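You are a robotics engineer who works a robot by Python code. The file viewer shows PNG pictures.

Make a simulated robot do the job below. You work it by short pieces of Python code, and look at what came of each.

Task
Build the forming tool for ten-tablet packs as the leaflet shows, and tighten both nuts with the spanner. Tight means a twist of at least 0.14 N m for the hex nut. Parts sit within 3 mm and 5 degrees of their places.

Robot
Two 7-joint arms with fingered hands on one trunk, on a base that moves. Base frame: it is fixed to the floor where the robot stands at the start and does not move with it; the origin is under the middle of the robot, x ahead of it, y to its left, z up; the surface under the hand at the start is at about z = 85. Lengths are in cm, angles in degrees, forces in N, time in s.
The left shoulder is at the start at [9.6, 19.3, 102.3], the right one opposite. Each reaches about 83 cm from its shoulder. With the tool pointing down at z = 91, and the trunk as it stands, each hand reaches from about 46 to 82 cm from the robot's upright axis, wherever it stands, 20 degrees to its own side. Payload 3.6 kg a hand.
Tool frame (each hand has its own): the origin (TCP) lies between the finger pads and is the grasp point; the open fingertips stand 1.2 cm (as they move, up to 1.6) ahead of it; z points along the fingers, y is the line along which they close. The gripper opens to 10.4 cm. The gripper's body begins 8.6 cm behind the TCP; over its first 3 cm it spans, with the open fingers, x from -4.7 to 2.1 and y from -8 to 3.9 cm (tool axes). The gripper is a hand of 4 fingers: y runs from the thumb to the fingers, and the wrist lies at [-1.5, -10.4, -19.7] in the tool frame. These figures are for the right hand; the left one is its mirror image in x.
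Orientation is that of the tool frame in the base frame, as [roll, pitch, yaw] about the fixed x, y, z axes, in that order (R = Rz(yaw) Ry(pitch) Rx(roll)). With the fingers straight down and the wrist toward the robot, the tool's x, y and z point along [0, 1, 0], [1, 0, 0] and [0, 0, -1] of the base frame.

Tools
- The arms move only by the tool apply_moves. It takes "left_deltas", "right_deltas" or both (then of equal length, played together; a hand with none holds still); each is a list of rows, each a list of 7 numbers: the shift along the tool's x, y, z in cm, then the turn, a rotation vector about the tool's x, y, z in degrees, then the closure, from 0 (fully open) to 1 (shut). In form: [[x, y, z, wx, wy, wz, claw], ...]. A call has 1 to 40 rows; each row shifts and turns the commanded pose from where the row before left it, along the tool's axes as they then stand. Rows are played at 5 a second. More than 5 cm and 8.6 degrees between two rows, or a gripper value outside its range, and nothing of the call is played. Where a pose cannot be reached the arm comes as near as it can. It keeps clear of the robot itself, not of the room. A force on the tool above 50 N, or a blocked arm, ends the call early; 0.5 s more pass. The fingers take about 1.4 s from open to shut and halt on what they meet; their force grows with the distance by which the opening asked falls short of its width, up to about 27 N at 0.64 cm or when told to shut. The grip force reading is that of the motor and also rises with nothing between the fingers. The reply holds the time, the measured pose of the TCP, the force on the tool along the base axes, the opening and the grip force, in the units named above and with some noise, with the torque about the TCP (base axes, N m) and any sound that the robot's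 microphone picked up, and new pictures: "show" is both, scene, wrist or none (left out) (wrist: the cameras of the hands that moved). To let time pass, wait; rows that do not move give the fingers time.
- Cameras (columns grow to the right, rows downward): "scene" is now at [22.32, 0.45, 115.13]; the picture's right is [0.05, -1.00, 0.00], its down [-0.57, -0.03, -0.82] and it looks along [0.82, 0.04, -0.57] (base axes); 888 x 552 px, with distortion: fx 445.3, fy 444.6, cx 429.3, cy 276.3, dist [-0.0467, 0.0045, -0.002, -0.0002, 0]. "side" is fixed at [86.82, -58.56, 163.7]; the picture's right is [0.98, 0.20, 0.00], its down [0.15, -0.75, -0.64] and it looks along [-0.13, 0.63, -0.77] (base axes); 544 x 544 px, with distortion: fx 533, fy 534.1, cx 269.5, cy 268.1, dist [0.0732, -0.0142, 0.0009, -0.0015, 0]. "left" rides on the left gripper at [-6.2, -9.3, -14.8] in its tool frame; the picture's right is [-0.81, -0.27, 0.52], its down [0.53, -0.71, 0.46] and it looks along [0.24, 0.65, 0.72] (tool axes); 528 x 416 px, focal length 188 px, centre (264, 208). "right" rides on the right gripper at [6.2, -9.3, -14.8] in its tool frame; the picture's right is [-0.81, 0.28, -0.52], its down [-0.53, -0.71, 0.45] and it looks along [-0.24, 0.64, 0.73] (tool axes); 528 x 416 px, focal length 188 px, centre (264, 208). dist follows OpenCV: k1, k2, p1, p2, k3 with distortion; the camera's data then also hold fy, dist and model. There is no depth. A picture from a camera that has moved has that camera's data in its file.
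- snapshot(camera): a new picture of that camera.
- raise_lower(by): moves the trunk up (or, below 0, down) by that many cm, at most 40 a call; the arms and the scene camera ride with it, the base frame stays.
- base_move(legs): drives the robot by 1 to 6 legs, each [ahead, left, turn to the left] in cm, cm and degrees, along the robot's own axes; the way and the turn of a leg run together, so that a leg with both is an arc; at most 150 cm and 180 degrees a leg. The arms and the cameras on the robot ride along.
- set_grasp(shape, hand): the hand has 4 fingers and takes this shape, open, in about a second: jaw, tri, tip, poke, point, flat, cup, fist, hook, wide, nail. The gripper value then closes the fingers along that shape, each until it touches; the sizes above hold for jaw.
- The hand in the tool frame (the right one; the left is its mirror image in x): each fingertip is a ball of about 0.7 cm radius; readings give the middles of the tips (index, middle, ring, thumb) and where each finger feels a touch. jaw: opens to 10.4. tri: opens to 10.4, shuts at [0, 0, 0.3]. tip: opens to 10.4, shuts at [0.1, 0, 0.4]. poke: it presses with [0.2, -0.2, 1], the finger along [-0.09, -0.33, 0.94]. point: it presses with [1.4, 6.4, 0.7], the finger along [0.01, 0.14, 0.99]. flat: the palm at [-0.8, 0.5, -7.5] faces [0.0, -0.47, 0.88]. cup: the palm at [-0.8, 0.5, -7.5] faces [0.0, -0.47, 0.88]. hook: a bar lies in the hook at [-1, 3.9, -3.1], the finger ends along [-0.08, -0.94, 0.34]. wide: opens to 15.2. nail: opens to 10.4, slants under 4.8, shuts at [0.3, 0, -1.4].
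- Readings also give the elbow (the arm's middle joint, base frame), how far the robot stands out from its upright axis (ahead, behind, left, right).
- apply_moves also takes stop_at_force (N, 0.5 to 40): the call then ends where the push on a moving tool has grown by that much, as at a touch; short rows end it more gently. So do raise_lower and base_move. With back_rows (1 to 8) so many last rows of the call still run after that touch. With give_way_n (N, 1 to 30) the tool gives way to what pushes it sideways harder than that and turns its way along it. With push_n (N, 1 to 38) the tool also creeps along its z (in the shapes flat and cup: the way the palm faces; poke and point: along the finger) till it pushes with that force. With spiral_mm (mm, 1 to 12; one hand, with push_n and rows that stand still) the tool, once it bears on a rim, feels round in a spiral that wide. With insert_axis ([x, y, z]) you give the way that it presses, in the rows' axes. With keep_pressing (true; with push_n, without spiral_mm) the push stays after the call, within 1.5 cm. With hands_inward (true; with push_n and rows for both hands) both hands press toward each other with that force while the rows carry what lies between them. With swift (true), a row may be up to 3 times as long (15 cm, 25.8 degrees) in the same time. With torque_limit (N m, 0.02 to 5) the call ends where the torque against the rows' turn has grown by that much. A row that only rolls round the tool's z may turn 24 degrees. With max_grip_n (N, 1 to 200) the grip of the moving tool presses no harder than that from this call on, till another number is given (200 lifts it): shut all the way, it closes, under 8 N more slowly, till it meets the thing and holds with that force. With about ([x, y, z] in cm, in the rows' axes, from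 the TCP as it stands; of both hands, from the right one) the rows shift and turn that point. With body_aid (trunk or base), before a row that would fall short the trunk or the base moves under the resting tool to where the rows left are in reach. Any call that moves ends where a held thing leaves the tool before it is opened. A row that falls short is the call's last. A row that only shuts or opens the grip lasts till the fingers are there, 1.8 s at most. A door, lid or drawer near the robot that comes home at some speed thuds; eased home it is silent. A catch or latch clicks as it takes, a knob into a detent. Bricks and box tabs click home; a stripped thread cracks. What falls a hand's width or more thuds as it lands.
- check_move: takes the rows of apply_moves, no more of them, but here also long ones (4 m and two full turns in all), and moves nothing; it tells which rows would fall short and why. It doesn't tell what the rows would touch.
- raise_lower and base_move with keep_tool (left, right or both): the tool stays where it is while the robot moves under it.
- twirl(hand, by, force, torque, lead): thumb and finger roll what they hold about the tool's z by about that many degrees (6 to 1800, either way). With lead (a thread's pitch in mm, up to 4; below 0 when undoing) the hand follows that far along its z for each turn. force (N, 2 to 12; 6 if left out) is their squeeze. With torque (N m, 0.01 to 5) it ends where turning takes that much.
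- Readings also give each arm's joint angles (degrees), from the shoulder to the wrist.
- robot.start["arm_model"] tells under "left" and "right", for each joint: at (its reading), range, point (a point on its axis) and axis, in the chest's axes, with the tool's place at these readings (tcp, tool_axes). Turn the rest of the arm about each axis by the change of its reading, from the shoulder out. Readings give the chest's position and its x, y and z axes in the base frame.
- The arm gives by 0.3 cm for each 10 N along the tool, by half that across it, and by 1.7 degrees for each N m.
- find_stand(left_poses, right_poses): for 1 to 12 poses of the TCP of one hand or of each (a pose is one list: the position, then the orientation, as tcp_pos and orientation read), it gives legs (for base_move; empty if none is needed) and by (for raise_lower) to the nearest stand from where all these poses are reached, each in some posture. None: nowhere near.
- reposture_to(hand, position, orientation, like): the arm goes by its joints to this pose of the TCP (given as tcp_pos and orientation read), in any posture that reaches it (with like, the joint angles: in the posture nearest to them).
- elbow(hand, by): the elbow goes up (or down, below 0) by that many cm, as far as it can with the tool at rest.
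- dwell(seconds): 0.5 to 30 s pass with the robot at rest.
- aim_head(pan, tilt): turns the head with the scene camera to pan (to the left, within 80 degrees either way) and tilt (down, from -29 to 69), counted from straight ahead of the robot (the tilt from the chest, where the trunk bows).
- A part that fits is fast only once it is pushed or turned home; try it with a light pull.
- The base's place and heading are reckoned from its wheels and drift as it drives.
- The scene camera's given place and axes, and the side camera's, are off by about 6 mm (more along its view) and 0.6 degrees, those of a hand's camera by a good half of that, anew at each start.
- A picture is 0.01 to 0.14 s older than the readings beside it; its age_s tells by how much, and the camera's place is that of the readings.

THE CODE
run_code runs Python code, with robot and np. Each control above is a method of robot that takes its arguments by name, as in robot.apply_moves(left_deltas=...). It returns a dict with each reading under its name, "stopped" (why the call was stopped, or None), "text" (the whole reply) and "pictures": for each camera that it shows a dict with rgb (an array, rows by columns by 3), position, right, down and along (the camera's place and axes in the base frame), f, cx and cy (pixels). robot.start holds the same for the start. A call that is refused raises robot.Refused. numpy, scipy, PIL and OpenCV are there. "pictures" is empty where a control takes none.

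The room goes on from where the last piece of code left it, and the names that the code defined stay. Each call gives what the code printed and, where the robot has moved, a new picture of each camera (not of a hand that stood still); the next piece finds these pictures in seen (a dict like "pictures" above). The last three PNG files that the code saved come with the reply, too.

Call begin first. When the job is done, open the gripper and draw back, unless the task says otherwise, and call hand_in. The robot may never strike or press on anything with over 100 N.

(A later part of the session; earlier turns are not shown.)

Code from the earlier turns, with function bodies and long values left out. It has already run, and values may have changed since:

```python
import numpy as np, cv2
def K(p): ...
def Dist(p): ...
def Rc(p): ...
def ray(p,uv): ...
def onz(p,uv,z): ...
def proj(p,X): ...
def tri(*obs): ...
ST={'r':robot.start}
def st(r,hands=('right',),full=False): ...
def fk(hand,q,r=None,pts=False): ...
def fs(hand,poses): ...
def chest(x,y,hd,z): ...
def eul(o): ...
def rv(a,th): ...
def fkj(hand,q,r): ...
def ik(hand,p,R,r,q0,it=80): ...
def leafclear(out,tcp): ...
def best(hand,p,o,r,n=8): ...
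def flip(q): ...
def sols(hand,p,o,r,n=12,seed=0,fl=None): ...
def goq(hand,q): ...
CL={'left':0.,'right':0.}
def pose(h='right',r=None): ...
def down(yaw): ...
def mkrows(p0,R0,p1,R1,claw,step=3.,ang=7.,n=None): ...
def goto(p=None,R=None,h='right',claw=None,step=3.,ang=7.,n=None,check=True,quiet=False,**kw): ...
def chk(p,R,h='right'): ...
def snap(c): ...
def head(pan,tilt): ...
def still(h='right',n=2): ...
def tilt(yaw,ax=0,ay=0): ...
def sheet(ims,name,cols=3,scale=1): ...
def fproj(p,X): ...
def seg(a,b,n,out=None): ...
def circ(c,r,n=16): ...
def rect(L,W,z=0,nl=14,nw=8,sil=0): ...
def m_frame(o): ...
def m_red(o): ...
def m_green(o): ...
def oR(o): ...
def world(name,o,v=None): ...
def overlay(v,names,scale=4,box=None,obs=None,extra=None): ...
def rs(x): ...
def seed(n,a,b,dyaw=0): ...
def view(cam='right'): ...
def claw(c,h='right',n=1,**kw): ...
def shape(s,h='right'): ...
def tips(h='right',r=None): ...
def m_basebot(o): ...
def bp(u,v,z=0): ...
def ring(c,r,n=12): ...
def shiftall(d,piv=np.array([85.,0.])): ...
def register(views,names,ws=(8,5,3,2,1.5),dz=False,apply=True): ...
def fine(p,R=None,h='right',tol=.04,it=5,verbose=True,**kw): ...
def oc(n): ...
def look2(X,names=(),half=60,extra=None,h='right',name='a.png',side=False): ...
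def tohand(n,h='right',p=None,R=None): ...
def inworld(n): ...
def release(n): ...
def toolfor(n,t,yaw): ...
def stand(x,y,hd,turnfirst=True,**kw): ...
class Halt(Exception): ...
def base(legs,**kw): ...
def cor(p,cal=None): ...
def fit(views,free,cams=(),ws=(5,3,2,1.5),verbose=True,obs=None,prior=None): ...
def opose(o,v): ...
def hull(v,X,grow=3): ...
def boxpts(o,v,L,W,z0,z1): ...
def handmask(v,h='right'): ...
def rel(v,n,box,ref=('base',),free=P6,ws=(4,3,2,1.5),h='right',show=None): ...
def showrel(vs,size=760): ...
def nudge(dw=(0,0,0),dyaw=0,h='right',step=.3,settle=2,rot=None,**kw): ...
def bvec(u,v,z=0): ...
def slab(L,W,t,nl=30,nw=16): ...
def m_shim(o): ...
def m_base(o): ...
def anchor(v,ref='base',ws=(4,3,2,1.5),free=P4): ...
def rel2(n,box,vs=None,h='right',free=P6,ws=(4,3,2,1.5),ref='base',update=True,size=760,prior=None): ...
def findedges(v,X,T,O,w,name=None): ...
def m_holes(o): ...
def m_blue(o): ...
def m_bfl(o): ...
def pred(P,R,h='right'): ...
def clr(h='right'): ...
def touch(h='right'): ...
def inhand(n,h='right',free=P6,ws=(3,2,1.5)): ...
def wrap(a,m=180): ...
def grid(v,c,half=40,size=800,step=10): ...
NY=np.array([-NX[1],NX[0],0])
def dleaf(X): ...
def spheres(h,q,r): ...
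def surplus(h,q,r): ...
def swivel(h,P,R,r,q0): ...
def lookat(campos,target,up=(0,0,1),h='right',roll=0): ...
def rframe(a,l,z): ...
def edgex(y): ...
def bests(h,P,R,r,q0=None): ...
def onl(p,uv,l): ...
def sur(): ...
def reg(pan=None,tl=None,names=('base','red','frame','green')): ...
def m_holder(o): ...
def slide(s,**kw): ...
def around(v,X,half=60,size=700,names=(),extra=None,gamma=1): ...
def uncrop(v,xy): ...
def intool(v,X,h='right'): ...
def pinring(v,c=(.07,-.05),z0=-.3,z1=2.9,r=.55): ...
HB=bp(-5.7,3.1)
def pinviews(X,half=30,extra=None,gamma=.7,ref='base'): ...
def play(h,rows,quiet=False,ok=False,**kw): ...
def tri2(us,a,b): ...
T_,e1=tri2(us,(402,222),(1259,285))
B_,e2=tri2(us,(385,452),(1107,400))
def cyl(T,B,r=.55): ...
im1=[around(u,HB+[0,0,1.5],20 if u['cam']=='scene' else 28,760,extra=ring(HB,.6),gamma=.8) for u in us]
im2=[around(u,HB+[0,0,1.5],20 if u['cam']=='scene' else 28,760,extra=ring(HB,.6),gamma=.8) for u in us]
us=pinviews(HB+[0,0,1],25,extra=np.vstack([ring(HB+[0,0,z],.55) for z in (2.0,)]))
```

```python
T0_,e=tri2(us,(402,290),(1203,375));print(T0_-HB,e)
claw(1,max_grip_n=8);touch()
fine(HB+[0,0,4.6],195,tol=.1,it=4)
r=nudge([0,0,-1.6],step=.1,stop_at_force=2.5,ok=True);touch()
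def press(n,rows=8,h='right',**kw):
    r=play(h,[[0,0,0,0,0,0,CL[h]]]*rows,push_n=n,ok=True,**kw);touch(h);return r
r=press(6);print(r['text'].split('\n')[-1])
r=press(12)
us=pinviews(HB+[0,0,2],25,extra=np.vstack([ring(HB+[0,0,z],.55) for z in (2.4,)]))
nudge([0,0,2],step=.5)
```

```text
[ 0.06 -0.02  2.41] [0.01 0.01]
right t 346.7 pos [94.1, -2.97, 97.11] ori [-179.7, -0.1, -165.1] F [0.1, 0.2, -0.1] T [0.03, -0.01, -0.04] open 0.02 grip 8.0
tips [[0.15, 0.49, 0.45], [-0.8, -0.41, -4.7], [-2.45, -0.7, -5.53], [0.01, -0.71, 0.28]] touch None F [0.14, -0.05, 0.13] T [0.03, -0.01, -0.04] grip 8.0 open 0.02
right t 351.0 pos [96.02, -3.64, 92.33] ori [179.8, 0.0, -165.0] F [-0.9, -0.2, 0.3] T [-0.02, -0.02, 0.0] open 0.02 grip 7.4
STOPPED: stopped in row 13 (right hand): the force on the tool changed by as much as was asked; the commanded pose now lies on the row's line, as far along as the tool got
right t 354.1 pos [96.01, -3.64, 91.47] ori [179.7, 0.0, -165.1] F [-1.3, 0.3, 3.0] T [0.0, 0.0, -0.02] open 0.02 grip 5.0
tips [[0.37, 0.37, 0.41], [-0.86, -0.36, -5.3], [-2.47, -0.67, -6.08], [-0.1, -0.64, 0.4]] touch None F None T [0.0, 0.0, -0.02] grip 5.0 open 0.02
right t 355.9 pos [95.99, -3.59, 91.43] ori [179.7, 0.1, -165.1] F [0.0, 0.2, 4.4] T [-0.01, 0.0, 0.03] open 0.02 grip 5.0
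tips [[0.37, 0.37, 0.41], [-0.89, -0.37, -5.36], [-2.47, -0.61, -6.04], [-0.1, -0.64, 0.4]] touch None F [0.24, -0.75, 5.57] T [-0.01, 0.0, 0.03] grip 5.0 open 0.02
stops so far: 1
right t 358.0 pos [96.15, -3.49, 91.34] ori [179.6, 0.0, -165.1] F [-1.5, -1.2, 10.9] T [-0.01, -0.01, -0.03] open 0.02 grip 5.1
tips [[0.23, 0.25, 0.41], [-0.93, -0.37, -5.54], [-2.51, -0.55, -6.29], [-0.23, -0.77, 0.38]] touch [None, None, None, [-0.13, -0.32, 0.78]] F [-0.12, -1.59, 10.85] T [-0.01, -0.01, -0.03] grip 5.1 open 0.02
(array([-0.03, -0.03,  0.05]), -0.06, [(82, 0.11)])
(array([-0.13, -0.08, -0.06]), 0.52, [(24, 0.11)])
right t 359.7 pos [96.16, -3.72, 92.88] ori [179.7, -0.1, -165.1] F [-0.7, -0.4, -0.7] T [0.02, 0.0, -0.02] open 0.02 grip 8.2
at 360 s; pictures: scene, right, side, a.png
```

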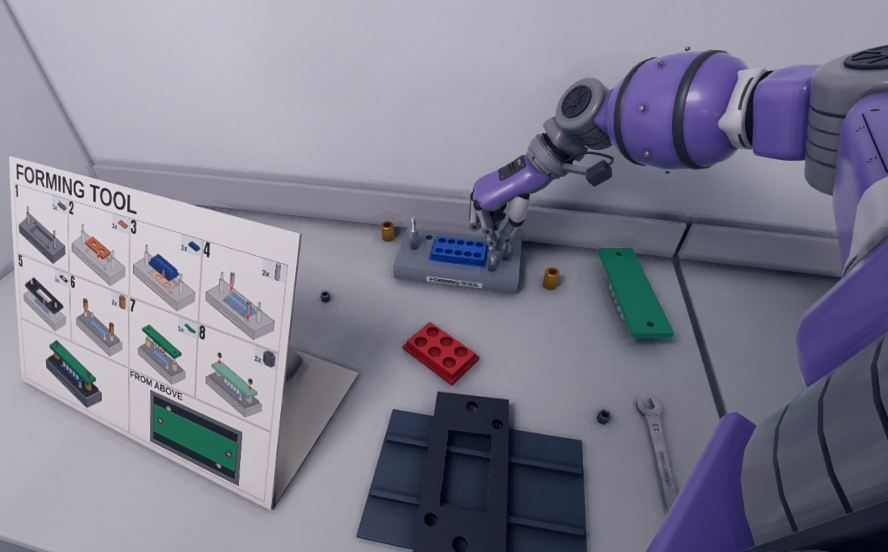

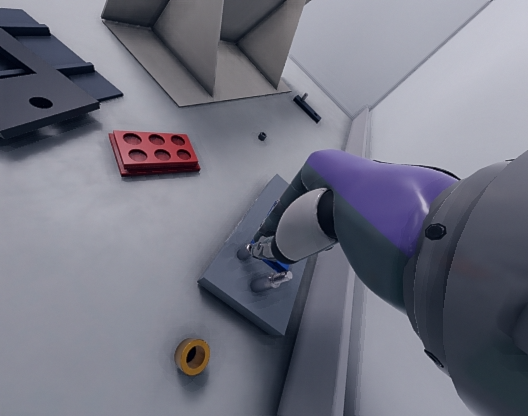

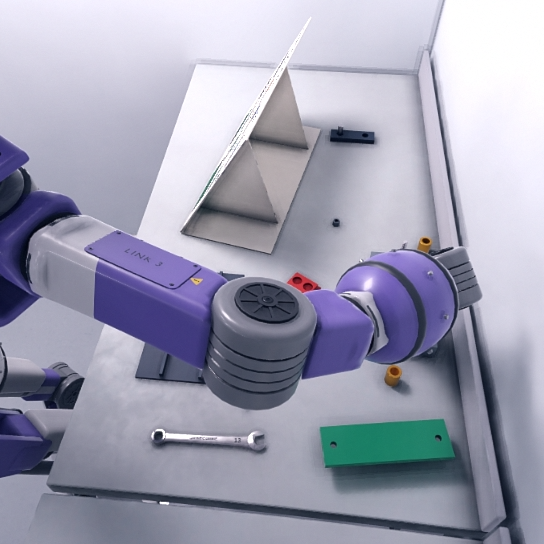

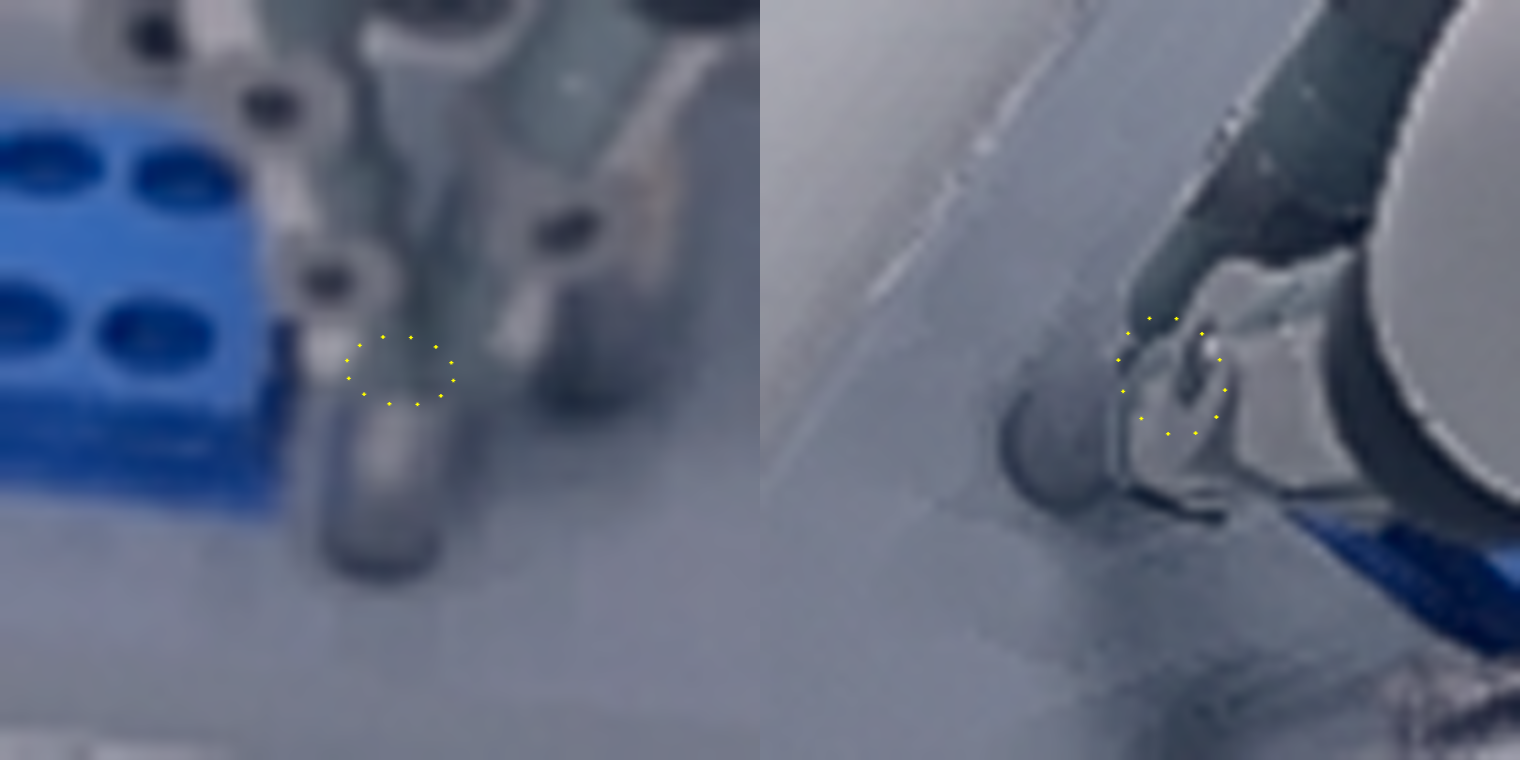

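```python
goto([94,-3,97],195,step=1.5);claw(.7,n=2)
goto([88,5,97],205,step=1.5);sur()
r=robot.elbow(hand='right',by=4);ST['r']=r;sur()
for s in (20,30,39.5):
    ch={'chest axes':r['chest axes'],'chest position':np.array(r['chest position'])+NY*s}
    sp=surplus('right',r['right_joint angles'],ch);print(s,fkj('right',r['right_joint angles'],ch)[0],sp,surplus('left',r['left_joint angles'],ch))
assert sp[0]>6
slide(39.5);sur()
goto([85,48,94],208,step=1.2);still();sur();wa=view()
sheet([around(wa,oc('holder')+[0,0,1],60,760,['holder'])],'a.png',2)
```

```text
right t 363.0 pos [93.89, -2.94, 96.92] ori [-179.7, 0.4, -165.1] F [0.4, -0.4, -0.2] T [0.02, 0.0, 0.03] open 0.02 grip 8.0
right t 364.4 pos [93.88, -2.94, 96.92] ori [-179.7, 0.3, -165.1] F [0.1, -0.9, -0.6] T [0.01, -0.04, 0.01] open 3.0 grip 0.0
right t 366.2 pos [87.95, 5.09, 97.02] ori [179.7, -0.1, -154.7] F [-0.1, -0.1, -0.3] T [-0.04, 0.01, -0.01] open 3.0 grip 0.0
q [121.5, 77.9, -112.9, 86.8, -54.9, 52.6, 121.0] elbow [82.06, -29.27, 123.21] surplus [15.99 68.62 11.4  16.31] chest [33.03, -16.51, 123.73]
q [141.9, 73.8, -140.7, 86.5, -43.8, 47.0, 114.6] elbow [81.78, -28.36, 126.58] surplus [16.07 68.62 11.28 16.4 ] chest [33.08, -16.55, 124.04]
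20 [86.13 24.99 97.09] [11.07 48.62 11.28 16.4 ] [50.   34.85 78.02 36.66]
30 [85.17 34.94 97.09] [ 9.04 38.62 11.28 16.4 ] [51.56 24.85 78.02 36.66]
39.5 [84.26 44.4  97.09] [ 7.56 29.12 11.28 16.4 ] [53.04 15.35 78.02 36.66]
base [27.63, 19.57, 62.4] None 370.5 [29.24, 22.81, 124.04] [84.29, 44.18, 96.99]
q [141.9, 73.8, -140.6, 86.5, -43.9, 47.1, 114.7] elbow [77.93, 11.13, 126.6] surplus [ 7.55 29.25 11.31 16.46] chest [29.24, 22.81, 124.04]
right t 372.0 pos [85.05, 48.07, 93.85] ori [-180.0, -0.1, -152.1] F [-1.2, -0.4, 0.4] T [0.04, -0.02, 0.01] open 3.0 grip 0.0
q [122.5, 65.7, -125.7, 74.8, -39.6, 47.9, 108.0] elbow [78.43, 16.3, 124.59] surplus [ 6.7  25.36  9.74 13.28] chest [29.24, 22.75, 124.2]
at 373 s; pictures: scene, right, left, side, a.png
```

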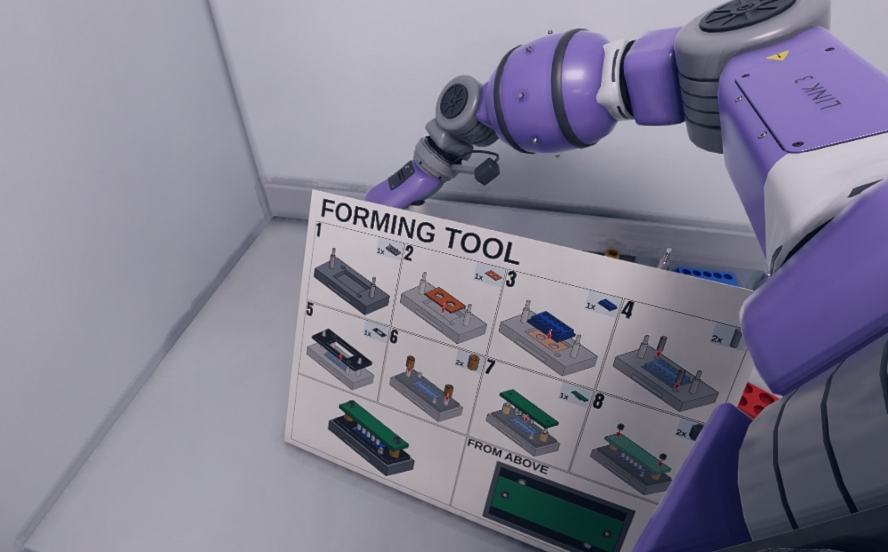

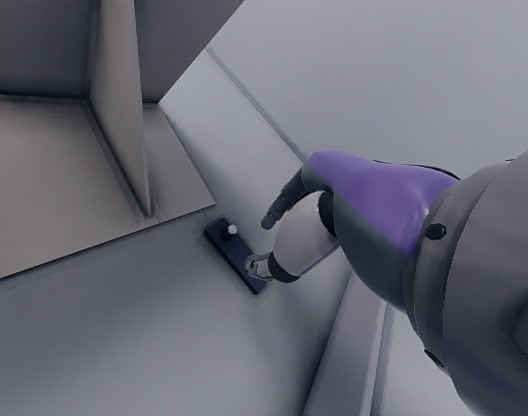

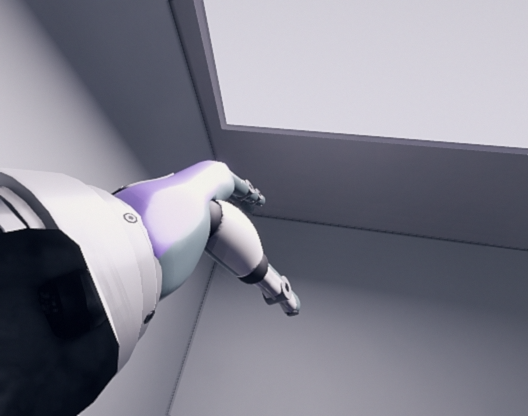

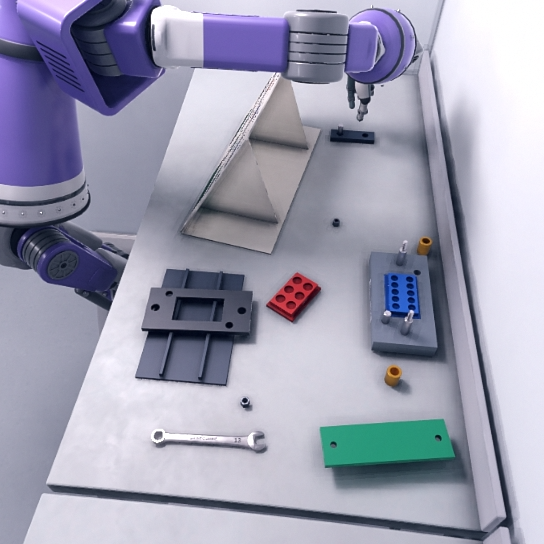

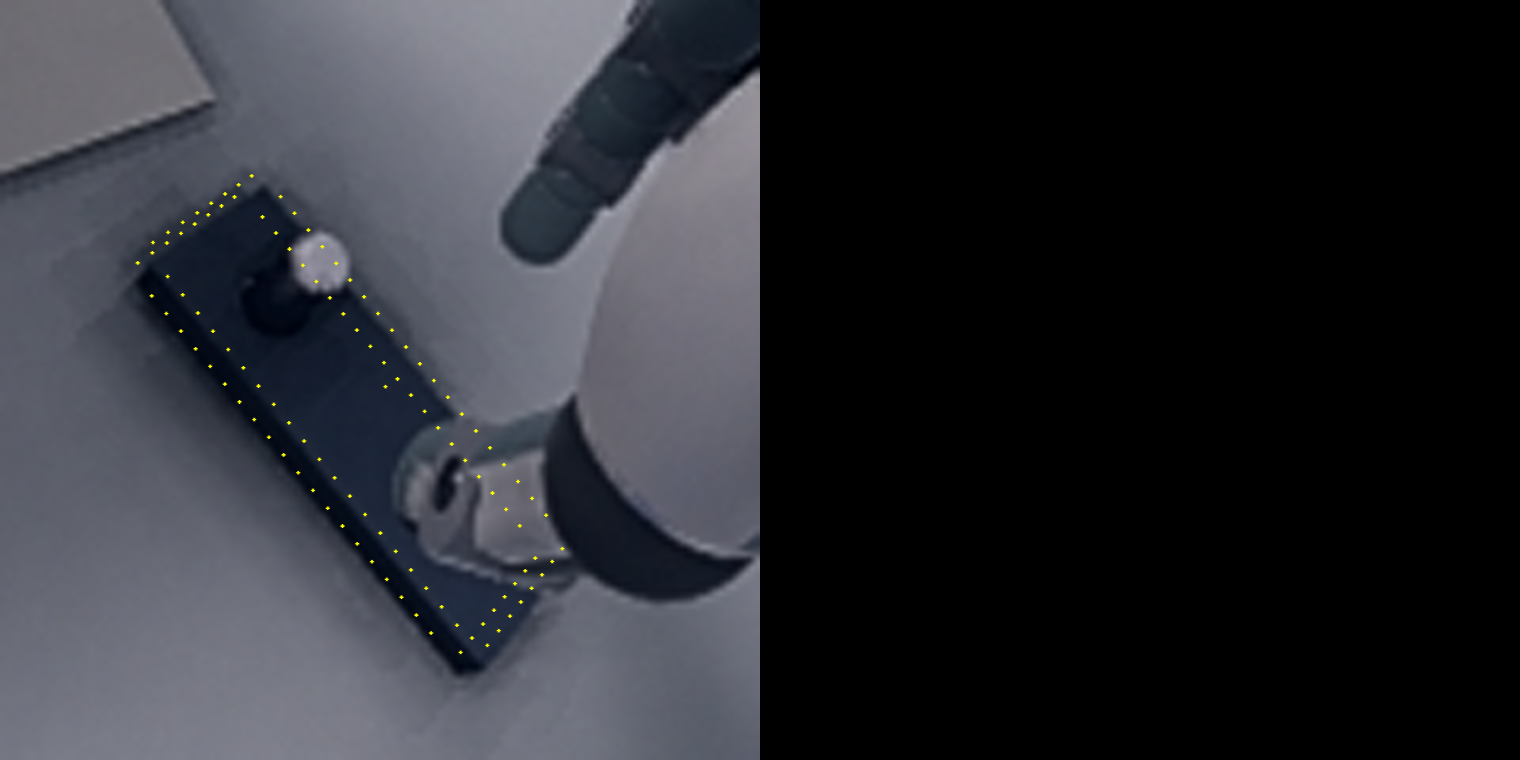

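```python
D=onz(cor(wa),uncrop(wa,(322,262)),88.45);print(D,onz(cor(wa),uncrop(wa,(278,302)),86.3))
goto([D[0],D[1],91],205,step=1);sur()
r=robot.elbow(hand='right',by=3);ST['r']=r;sur()
goto([D[0],D[1],88.0],205,step=.5,stop_at_force=3);still();sur();touch()
w1=view()
def pinchring(v,ztop,c=(.07,-.05),r=.5):
    p,R=v['tool']['right'];return ring(p+R@[c[0],c[1],p[2]-ztop],r)
sheet([around(w1,D,40,760,extra=pinchring(w1,88.45),gamma=.7)],'a.png',2)
```

```text
[82.12 49.42 88.45] [82.11 49.35 86.3 ]
right t 373.9 pos [82.12, 49.42, 91.1] ori [180.0, 0.0, -154.9] F [0.4, -0.4, -0.5] T [0.0, -0.05, -0.01] open 3.0 grip 0.0
q [121.2, 65.2, -126.7, 81.4, -43.3, 39.1, 115.1] elbow [78.27, 16.35, 123.77] surplus [ 5.88 23.92 13.1  10.41] chest [29.19, 22.78, 123.79]
q [130.8, 60.3, -144.0, 81.1, -27.2, 34.9, 104.9] elbow [78.12, 18.48, 126.16] surplus [ 6.82 23.78 12.95 10.39] chest [29.28, 22.93, 123.98]
right t 376.8 pos [82.11, 49.36, 88.12] ori [-179.8, 0.1, -155.5] F [0.1, 0.1, 0.2] T [0.01, 0.04, 0.01] open 3.0 grip 0.1
q [120.6, 61.5, -133.7, 78.6, -33.1, 34.3, 106.8] elbow [78.36, 18.2, 123.28] surplus [ 5.64 23.87 13.12  7.27] chest [29.2, 22.78, 123.73]
tips [[0.05, 2.36, 0.39], [-0.9, -0.4, -4.7], [-2.5, -0.65, -5.49], [0.03, -2.43, 0.3]] touch None F [0.08, 0.34, 0.62] T [0.01, -0.04, -0.01] grip 0.0 open 3.0
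at 377 s; pictures: scene, right, side, a.png
```

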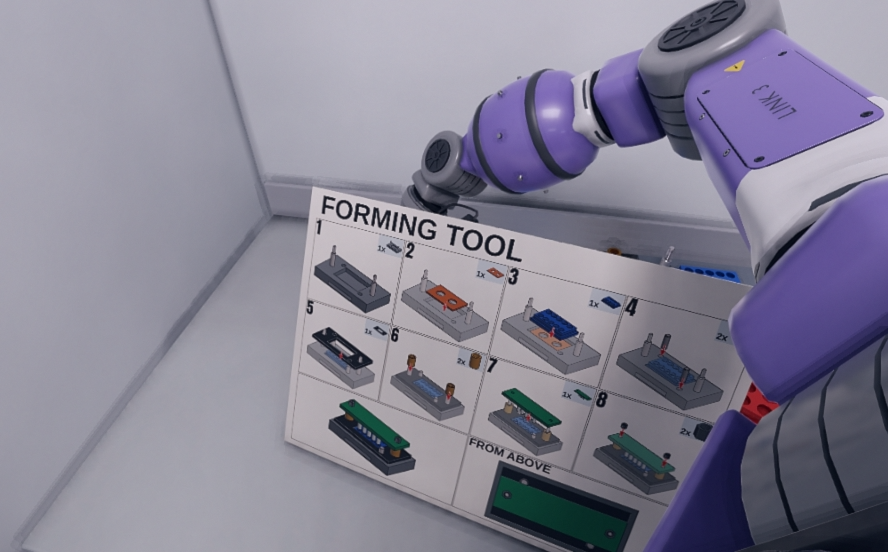

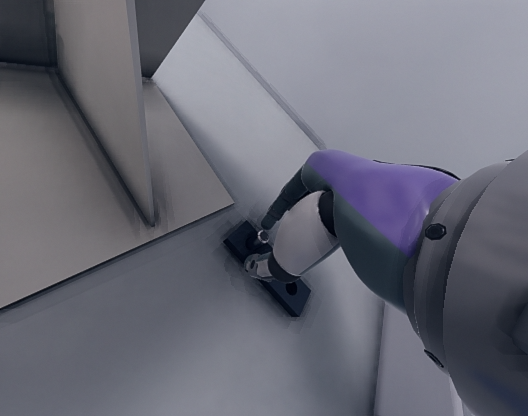

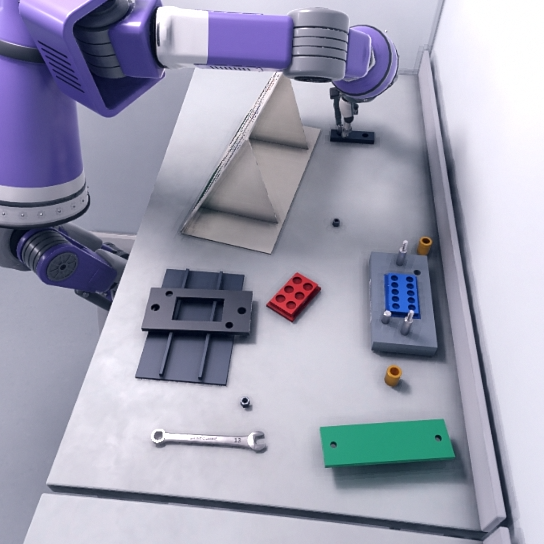

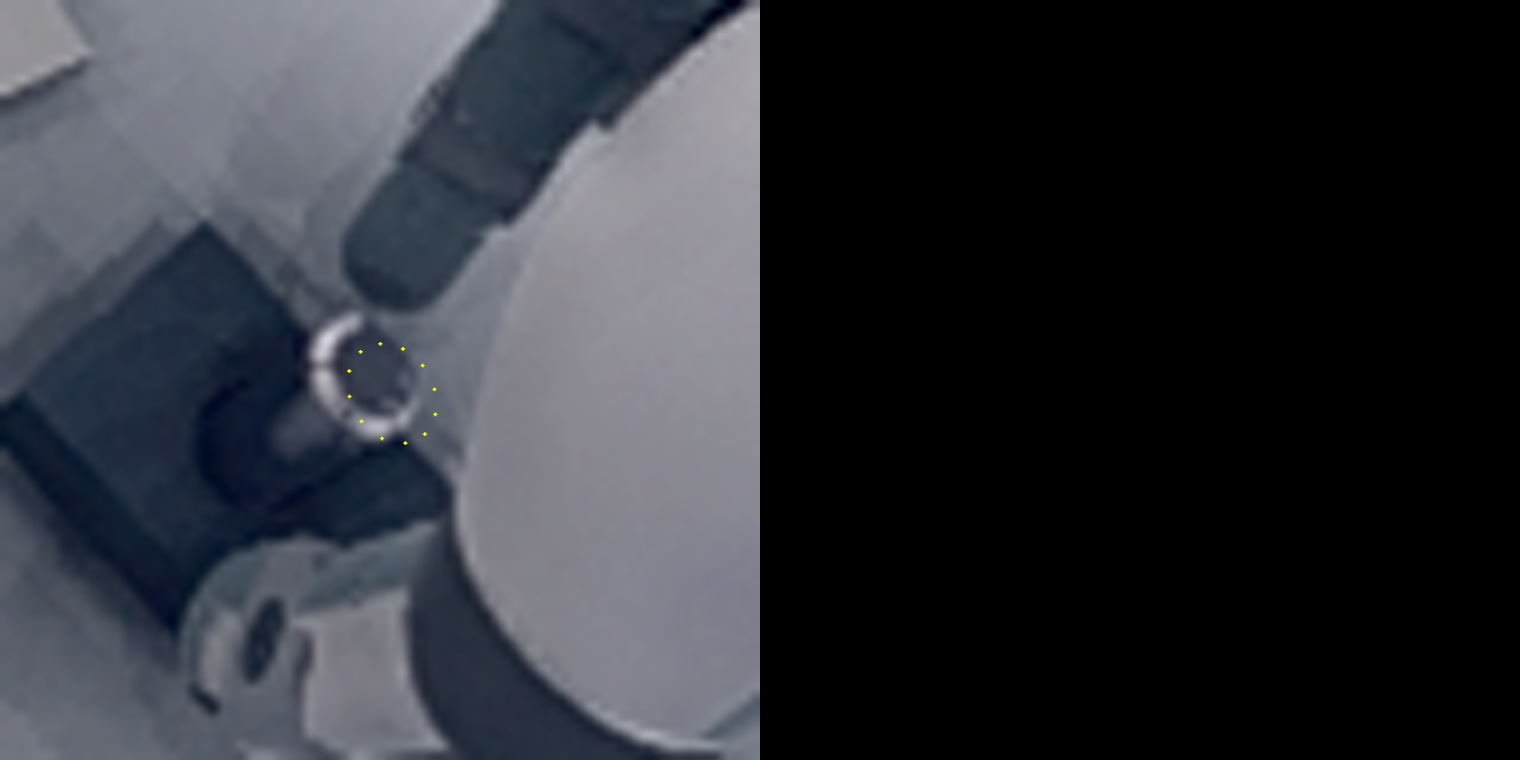

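```python
e=intool(w1,onz(cor(w1),uncrop(w1,(372,370)),88.45))-[.07,-.05,0];print(e);e[2]=.08
nudge(pose()[1]@e,step=.1)
w1=view();sheet([around(w1,D,40,760,extra=pinchring(w1,88.45),gamma=.7)],'a.png',2);sur()
```

```text
[ 0.28  0.1  -0.44]
right t 378.9 pos [81.88, 49.38, 87.97] ori [-179.8, 0.1, -155.5] F [0.3, 0.8, -0.1] T [0.01, 0.01, 0.0] open 3.0 grip 0.0
q [114.3, 63.6, -124.2, 79.0, -41.6, 35.8, 112.1] elbow [78.29, 17.27, 122.21] surplus [ 4.85 23.79 13.35  7.32] chest [29.22, 22.83, 124.06]
at 379 s; pictures: scene, right, side, a.png
```

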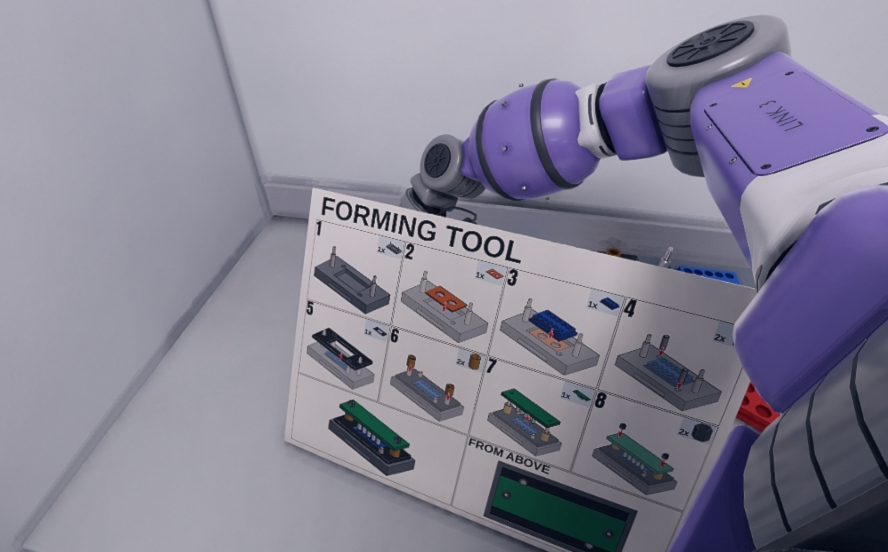

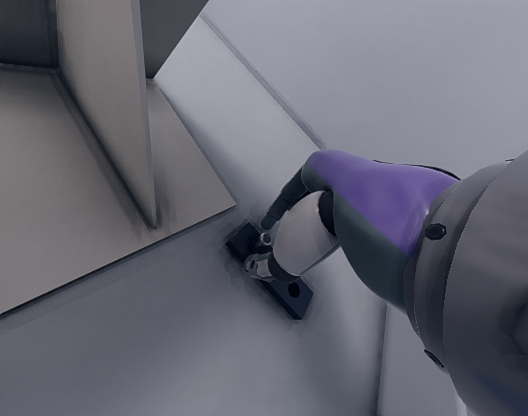

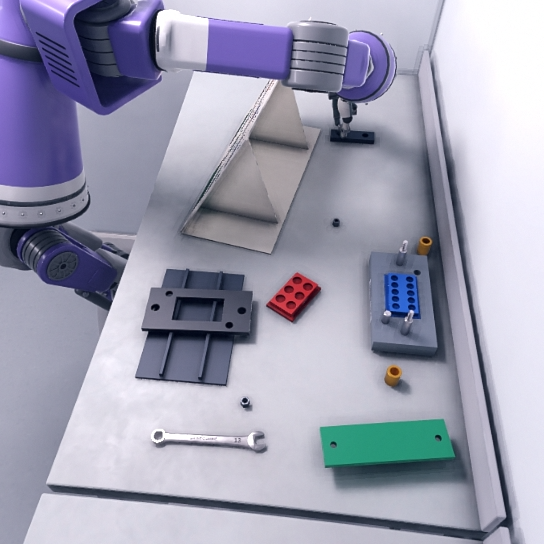

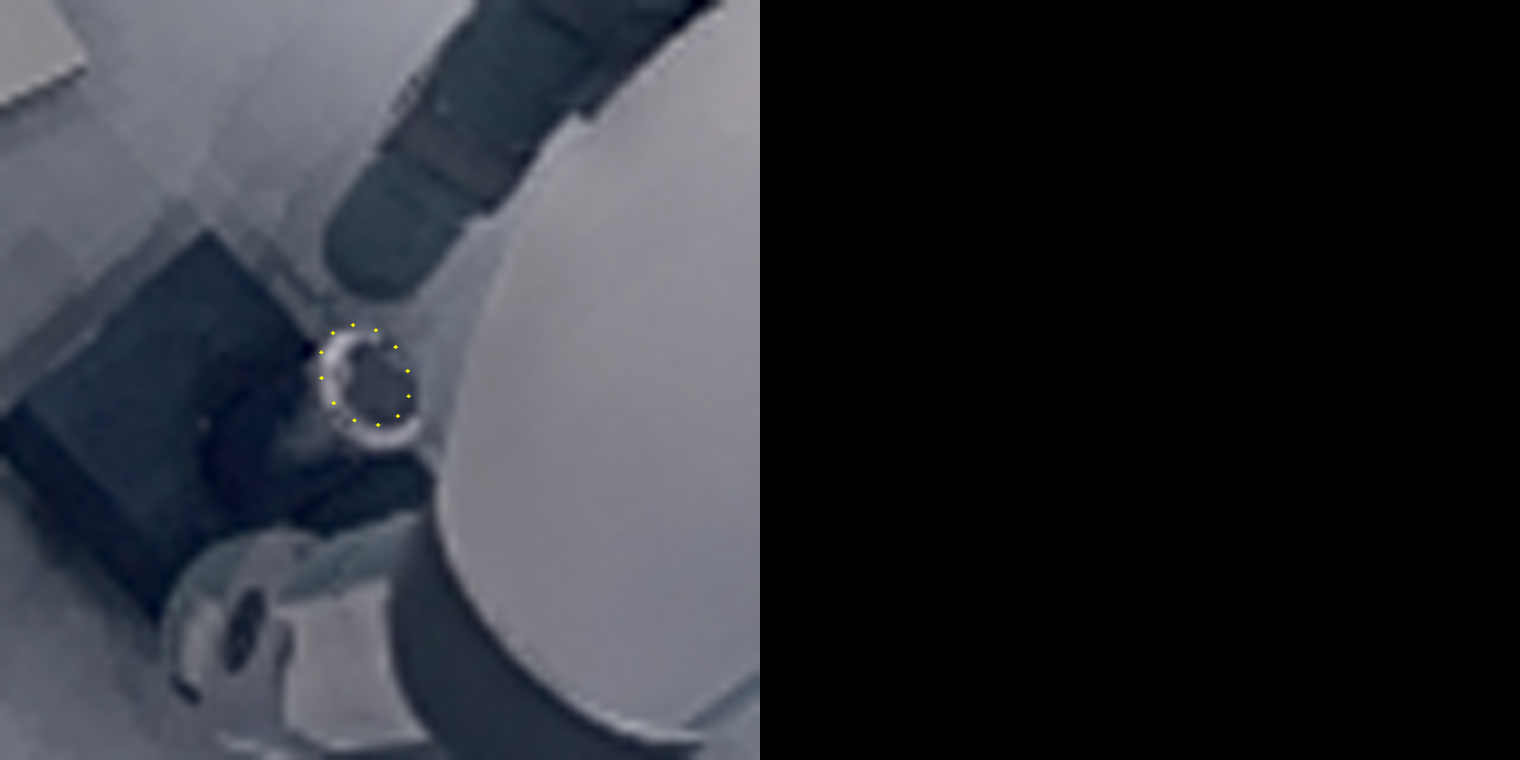

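```python
e=intool(w1,onz(cor(w1),uncrop(w1,(378,385)),88.45))-[.07,-.05,0];print(e);e[2]=0
nudge(pose()[1]@e*.7,step=.1)
claw(1,max_grip_n=8);still();touch();w1=view()
nudge([0,0,2],step=.4,stop_at_force=4);touch();w2_=view()
sheet([around(v,v['tool']['right'][0],40,760,extra=pinring(v,z0=-.5,z1=3.1),gamma=.7) for v in (w1,w2_)],'a.png',2);sur()
```

```text
[-0.16 -0.03 -0.48]
right t 379.8 pos [81.94, 49.41, 87.98] ori [-179.8, 0.1, -155.5] F [-0.3, 0.2, -0.2] T [0.05, 0.0, -0.01] open 3.0 grip 0.2
right t 381.1 pos [81.94, 49.42, 87.96] ori [-179.8, 0.1, -155.5] F [-0.3, 0.6, 0.0] T [0.0, 0.03, -0.03] open 0.76 grip 8.3
tips [[0.06, 0.82, 0.38], [-0.87, -0.28, -5.55], [-2.49, -0.54, -6.26], [0.02, -1.46, 0.28]] touch [[0.09, 0.33, 0.37], None, None, [0.0, -0.84, 0.16]] F [0.06, 0.33, -0.18] T [-0.01, 0.01, 0.02] grip 7.7 open 0.68
right t 383.4 pos [81.97, 49.38, 89.98] ori [-179.8, 0.1, -155.5] F [0.1, -0.6, 0.5] T [0.01, 0.0, 0.01] open 0.61 grip 8.0
tips [[0.06, 0.82, 0.38], [-0.93, -0.25, -5.98], [-2.53, -0.42, -6.56], [0.02, -1.46, 0.28]] touch [[0.2, 0.3, 0.37], None, None, [-0.06, -0.9, 0.35]] F [-0.24, -0.53, -0.61] T [0.01, 0.0, 0.01] grip 8.0 open 0.61
q [118.0, 64.8, -125.0, 80.7, -43.8, 37.7, 115.0] elbow [78.27, 16.96, 122.96] surplus [ 5.61 23.82 13.22  9.41] chest [29.22, 22.81, 124.06]
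at 383 s; pictures: scene, right, side, a.png
```

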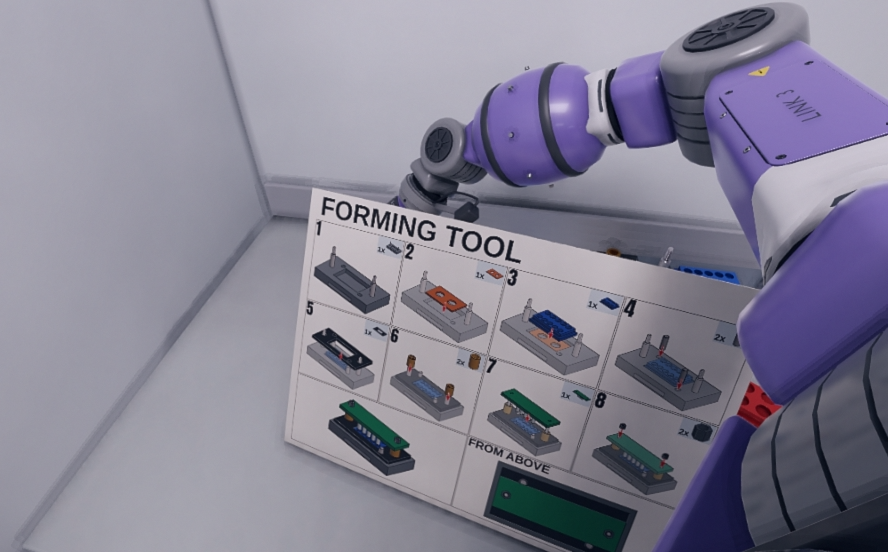

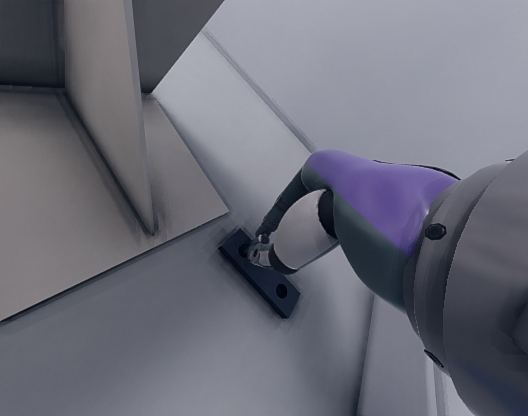

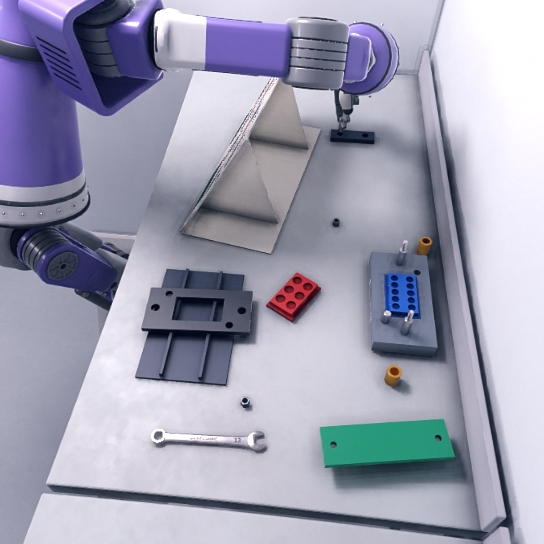

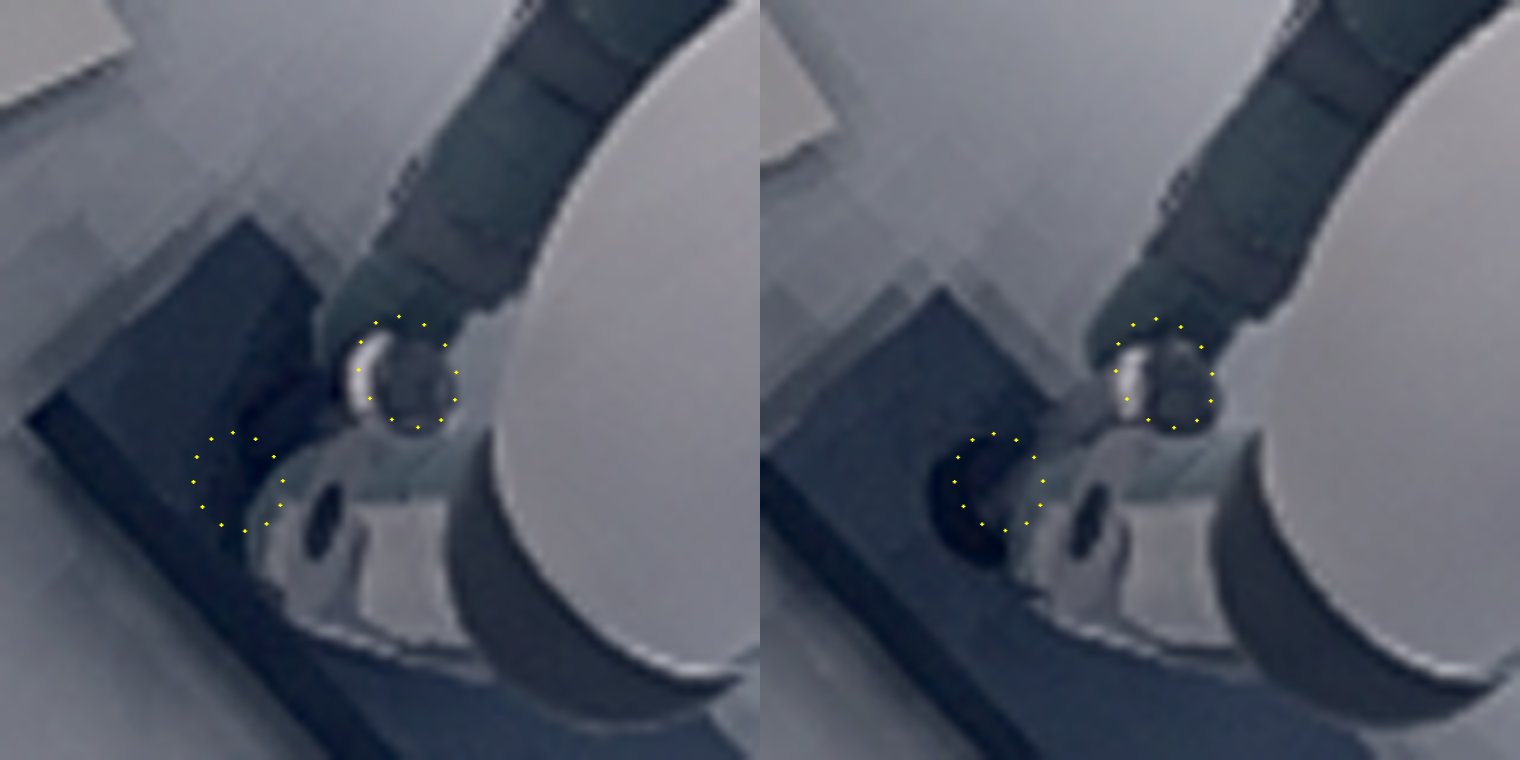

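```python
goto([85.5,46,95],202,step=1.2);sur()
slide(-31);sur();touch()
v,d=reg(-48,42);HA=bp(5.7,-3.1)
pred(HA+[0,0,4],160)
goto([90,10,98.5],175,step=1.5,ang=4);sur()
c=chk(HA+[0,0,10.5],160)
goto(HA+[0,0,10.5],160,step=1.5,ang=4);sur()
goto(HA+[0,0,6],160,step=.8,stop_at_force=3);still()
us=pinviews(HA+[0,0,3],35,extra=np.vstack([ring(HA+[0,0,z],r) for z,r in ((0,.6),(6.5,.55))]))
```

```text
right t 385.0 pos [85.53, 45.9, 94.95] ori [179.7, -0.2, -157.9] F [-0.1, 0.5, -0.2] T [0.0, -0.02, 0.0] open 0.61 grip 7.3
q [123.5, 72.5, -121.7, 81.0, -48.2, 47.1, 117.9] elbow [78.47, 12.29, 124.01] surplus [ 6.34 27.66 10.37 14.42] chest [29.21, 22.78, 124.07]
base [30.4, -11.5, 62.0] None 387.5 [32.15, -8.42, 123.83] [88.54, 14.67, 95.01]
q [123.4, 72.4, -121.7, 80.9, -48.1, 47.0, 117.8] elbow [81.01, -18.94, 123.78] surplus [14.37 59.2  10.39 14.15] chest [32.15, -8.42, 123.83]
tips [[0.06, 0.82, 0.38], [-0.93, -0.25, -5.98], [-2.53, -0.42, -6.56], [0.02, -1.46, 0.28]] touch [[0.2, 0.32, 0.38], None, None, [0.02, -0.95, 0.33]] F None T [0.05, 0.04, -0.01] grip 8.0 open 0.61
drift [-0.05 -0.11 -0.19] n 406 mad 0.15
pred [101.2   8.3  91.8] 0 [ 124.   77. -130.   72.  -57.   31.  149.] elbow [ 81. -21. 123.] [30.1 29.4 31.4 31.9]
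right t 391.2 pos [90.06, 9.98, 98.55] ori [179.9, -0.2, 174.7] F [-0.5, -0.7, 0.1] T [0.01, -0.03, 0.01] open 0.67 grip 3.2
q [135.4, 88.0, -123.3, 98.6, -80.0, 44.1, 162.5] elbow [79.3, -26.82, 122.97] surplus [12.38 64.51 13.71 17.69] chest [32.15, -8.37, 123.83]
every row is in reach
right fingertips at the last pose, as now bent (base frame): [[101.3, 9.3, 97.9], [101.7, 7.9, 103.8], [103.3, 7.1, 104.5], [100.6, 7.0, 98.0]]
right t 393.3 pos [101.01, 8.5, 98.26] ori [180.0, 0.0, 160.5] F [-0.5, -0.4, -0.3] T [-0.02, -0.04, 0.02] open 0.61 grip 6.6
q [129.2, 81.1, -120.9, 75.5, -70.1, 42.2, 157.3] elbow [80.61, -23.52, 123.96] surplus [20.25 67.47  2.95 17.53] chest [32.08, -8.4, 123.98]
right t 395.5 pos [101.37, 8.13, 93.72] ori [180.0, 0.2, 160.0] F [0.5, 0.2, -0.9] T [0.03, -0.03, 0.02] open 0.7 grip 8.1
(array([-0.04, -0.02,  0.06]), -0.31, [(85, 0.09)])
(array([-0.03,  0.04, -0.07]), -0.04, [(67, 0.13)])
at 396 s; pictures: scene, right, left, side, a.png
```

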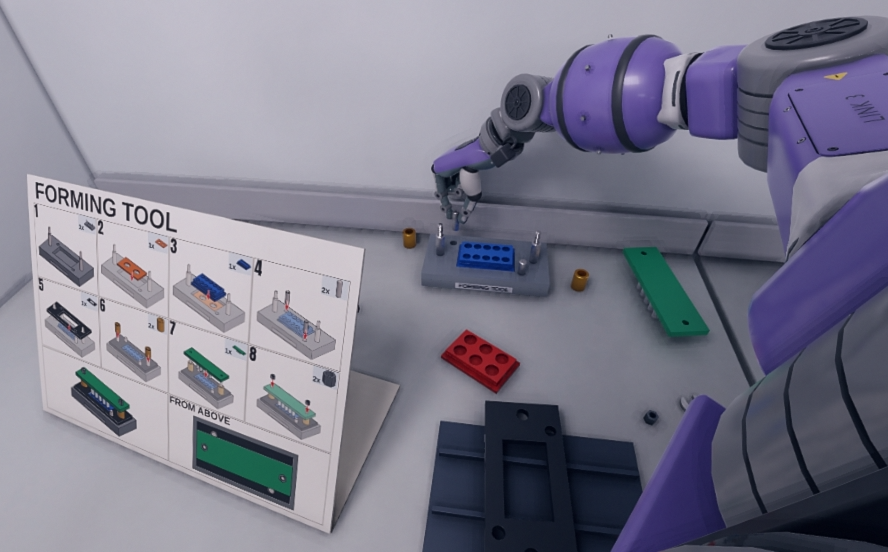

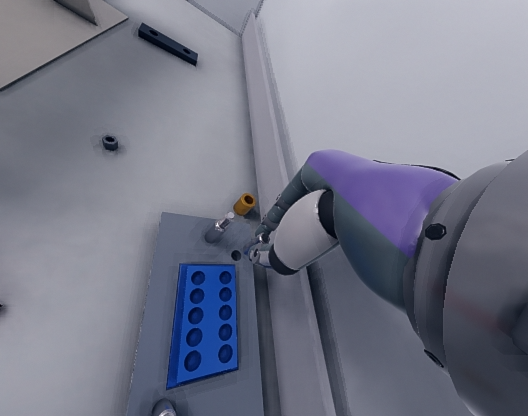

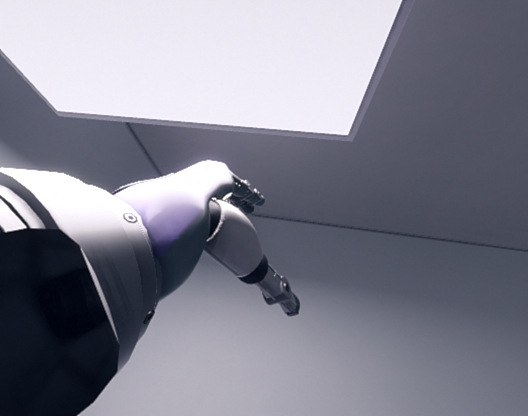

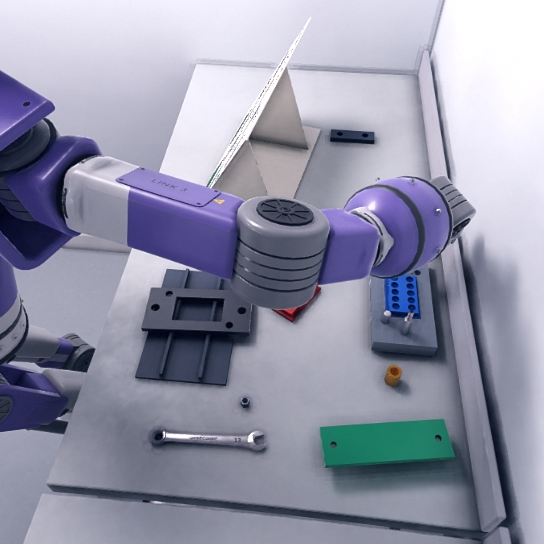

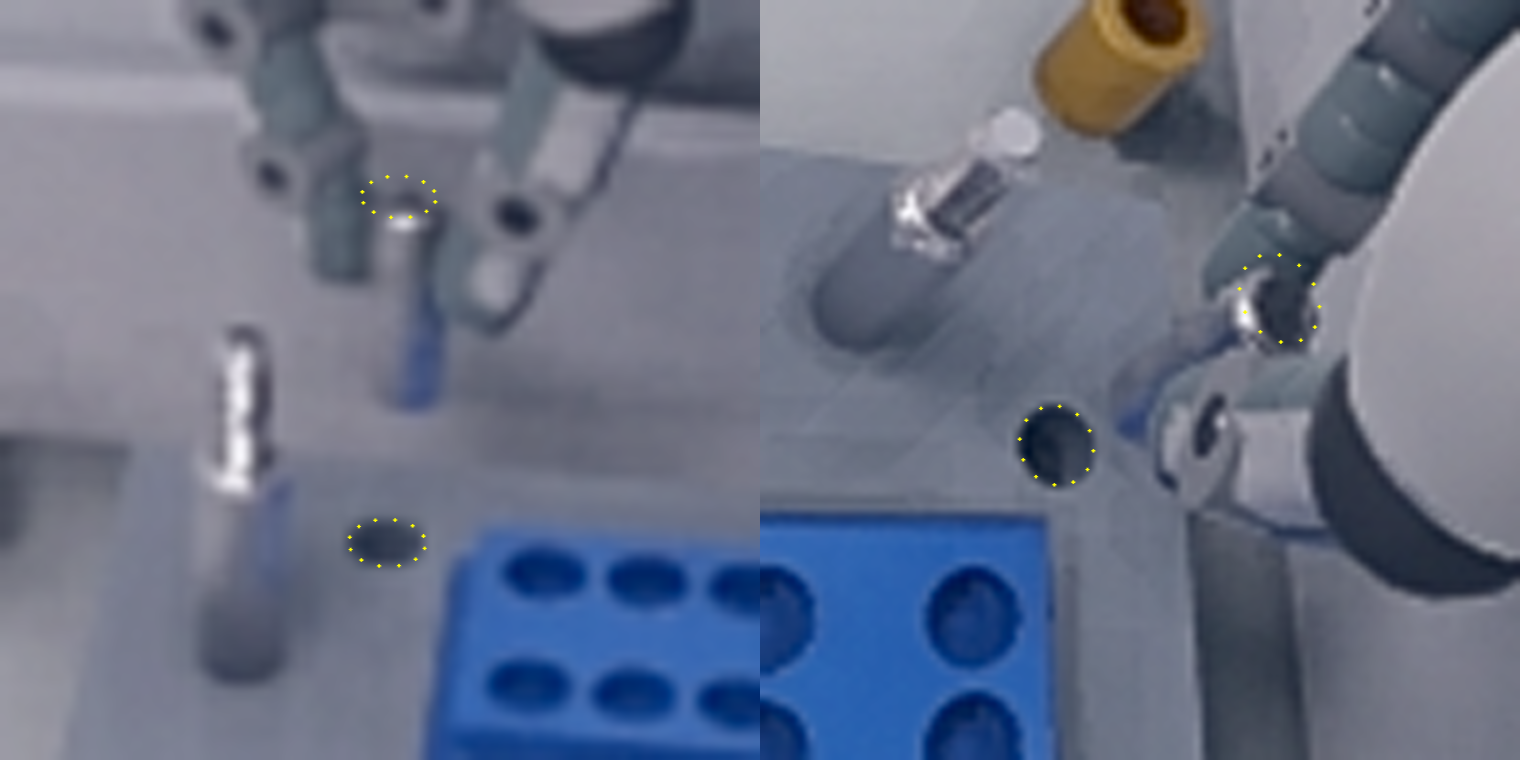

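```python
T_,e1=tri2(us,(405,203),(1283,313));B_,e2=tri2(us,(408,390),(1152,405));print(T_-HA,e1,B_-HA,e2)
sheet([around(u,HA+[0,0,3],35 if u['cam']=='scene' else 49,760,extra=cyl(T_,B_),gamma=.7) for u in us],'b.png',2)
dl=HA+[0,0,.5]-B_
nudge(dl,step=.4,stop_at_force=3)
us=pinviews(HA+[0,0,1.5],22,extra=np.vstack([ring(HA+[0,0,z],r) for z,r in ((0,.6),(4.1,.55))]),gamma=.8)
```

```text
[ 0.19 -0.07  6.27] [0. 0.] [ 0.15 -0.22  2.89] [0. 0.]
right t 398.2 pos [101.04, 8.4, 91.38] ori [180.0, 0.2, 160.0] F [-0.3, -0.1, -0.6] T [0.01, -0.02, -0.04] open 0.78 grip 8.0
(array([-0.02, -0.01,  0.05]), -0.29, [(79, 0.11)])
(array([-0.11, -0.06,  0.02]), 0.14, [(43, 0.11)])
at 398 s; pictures: scene, right, side, b.png, a.png
```

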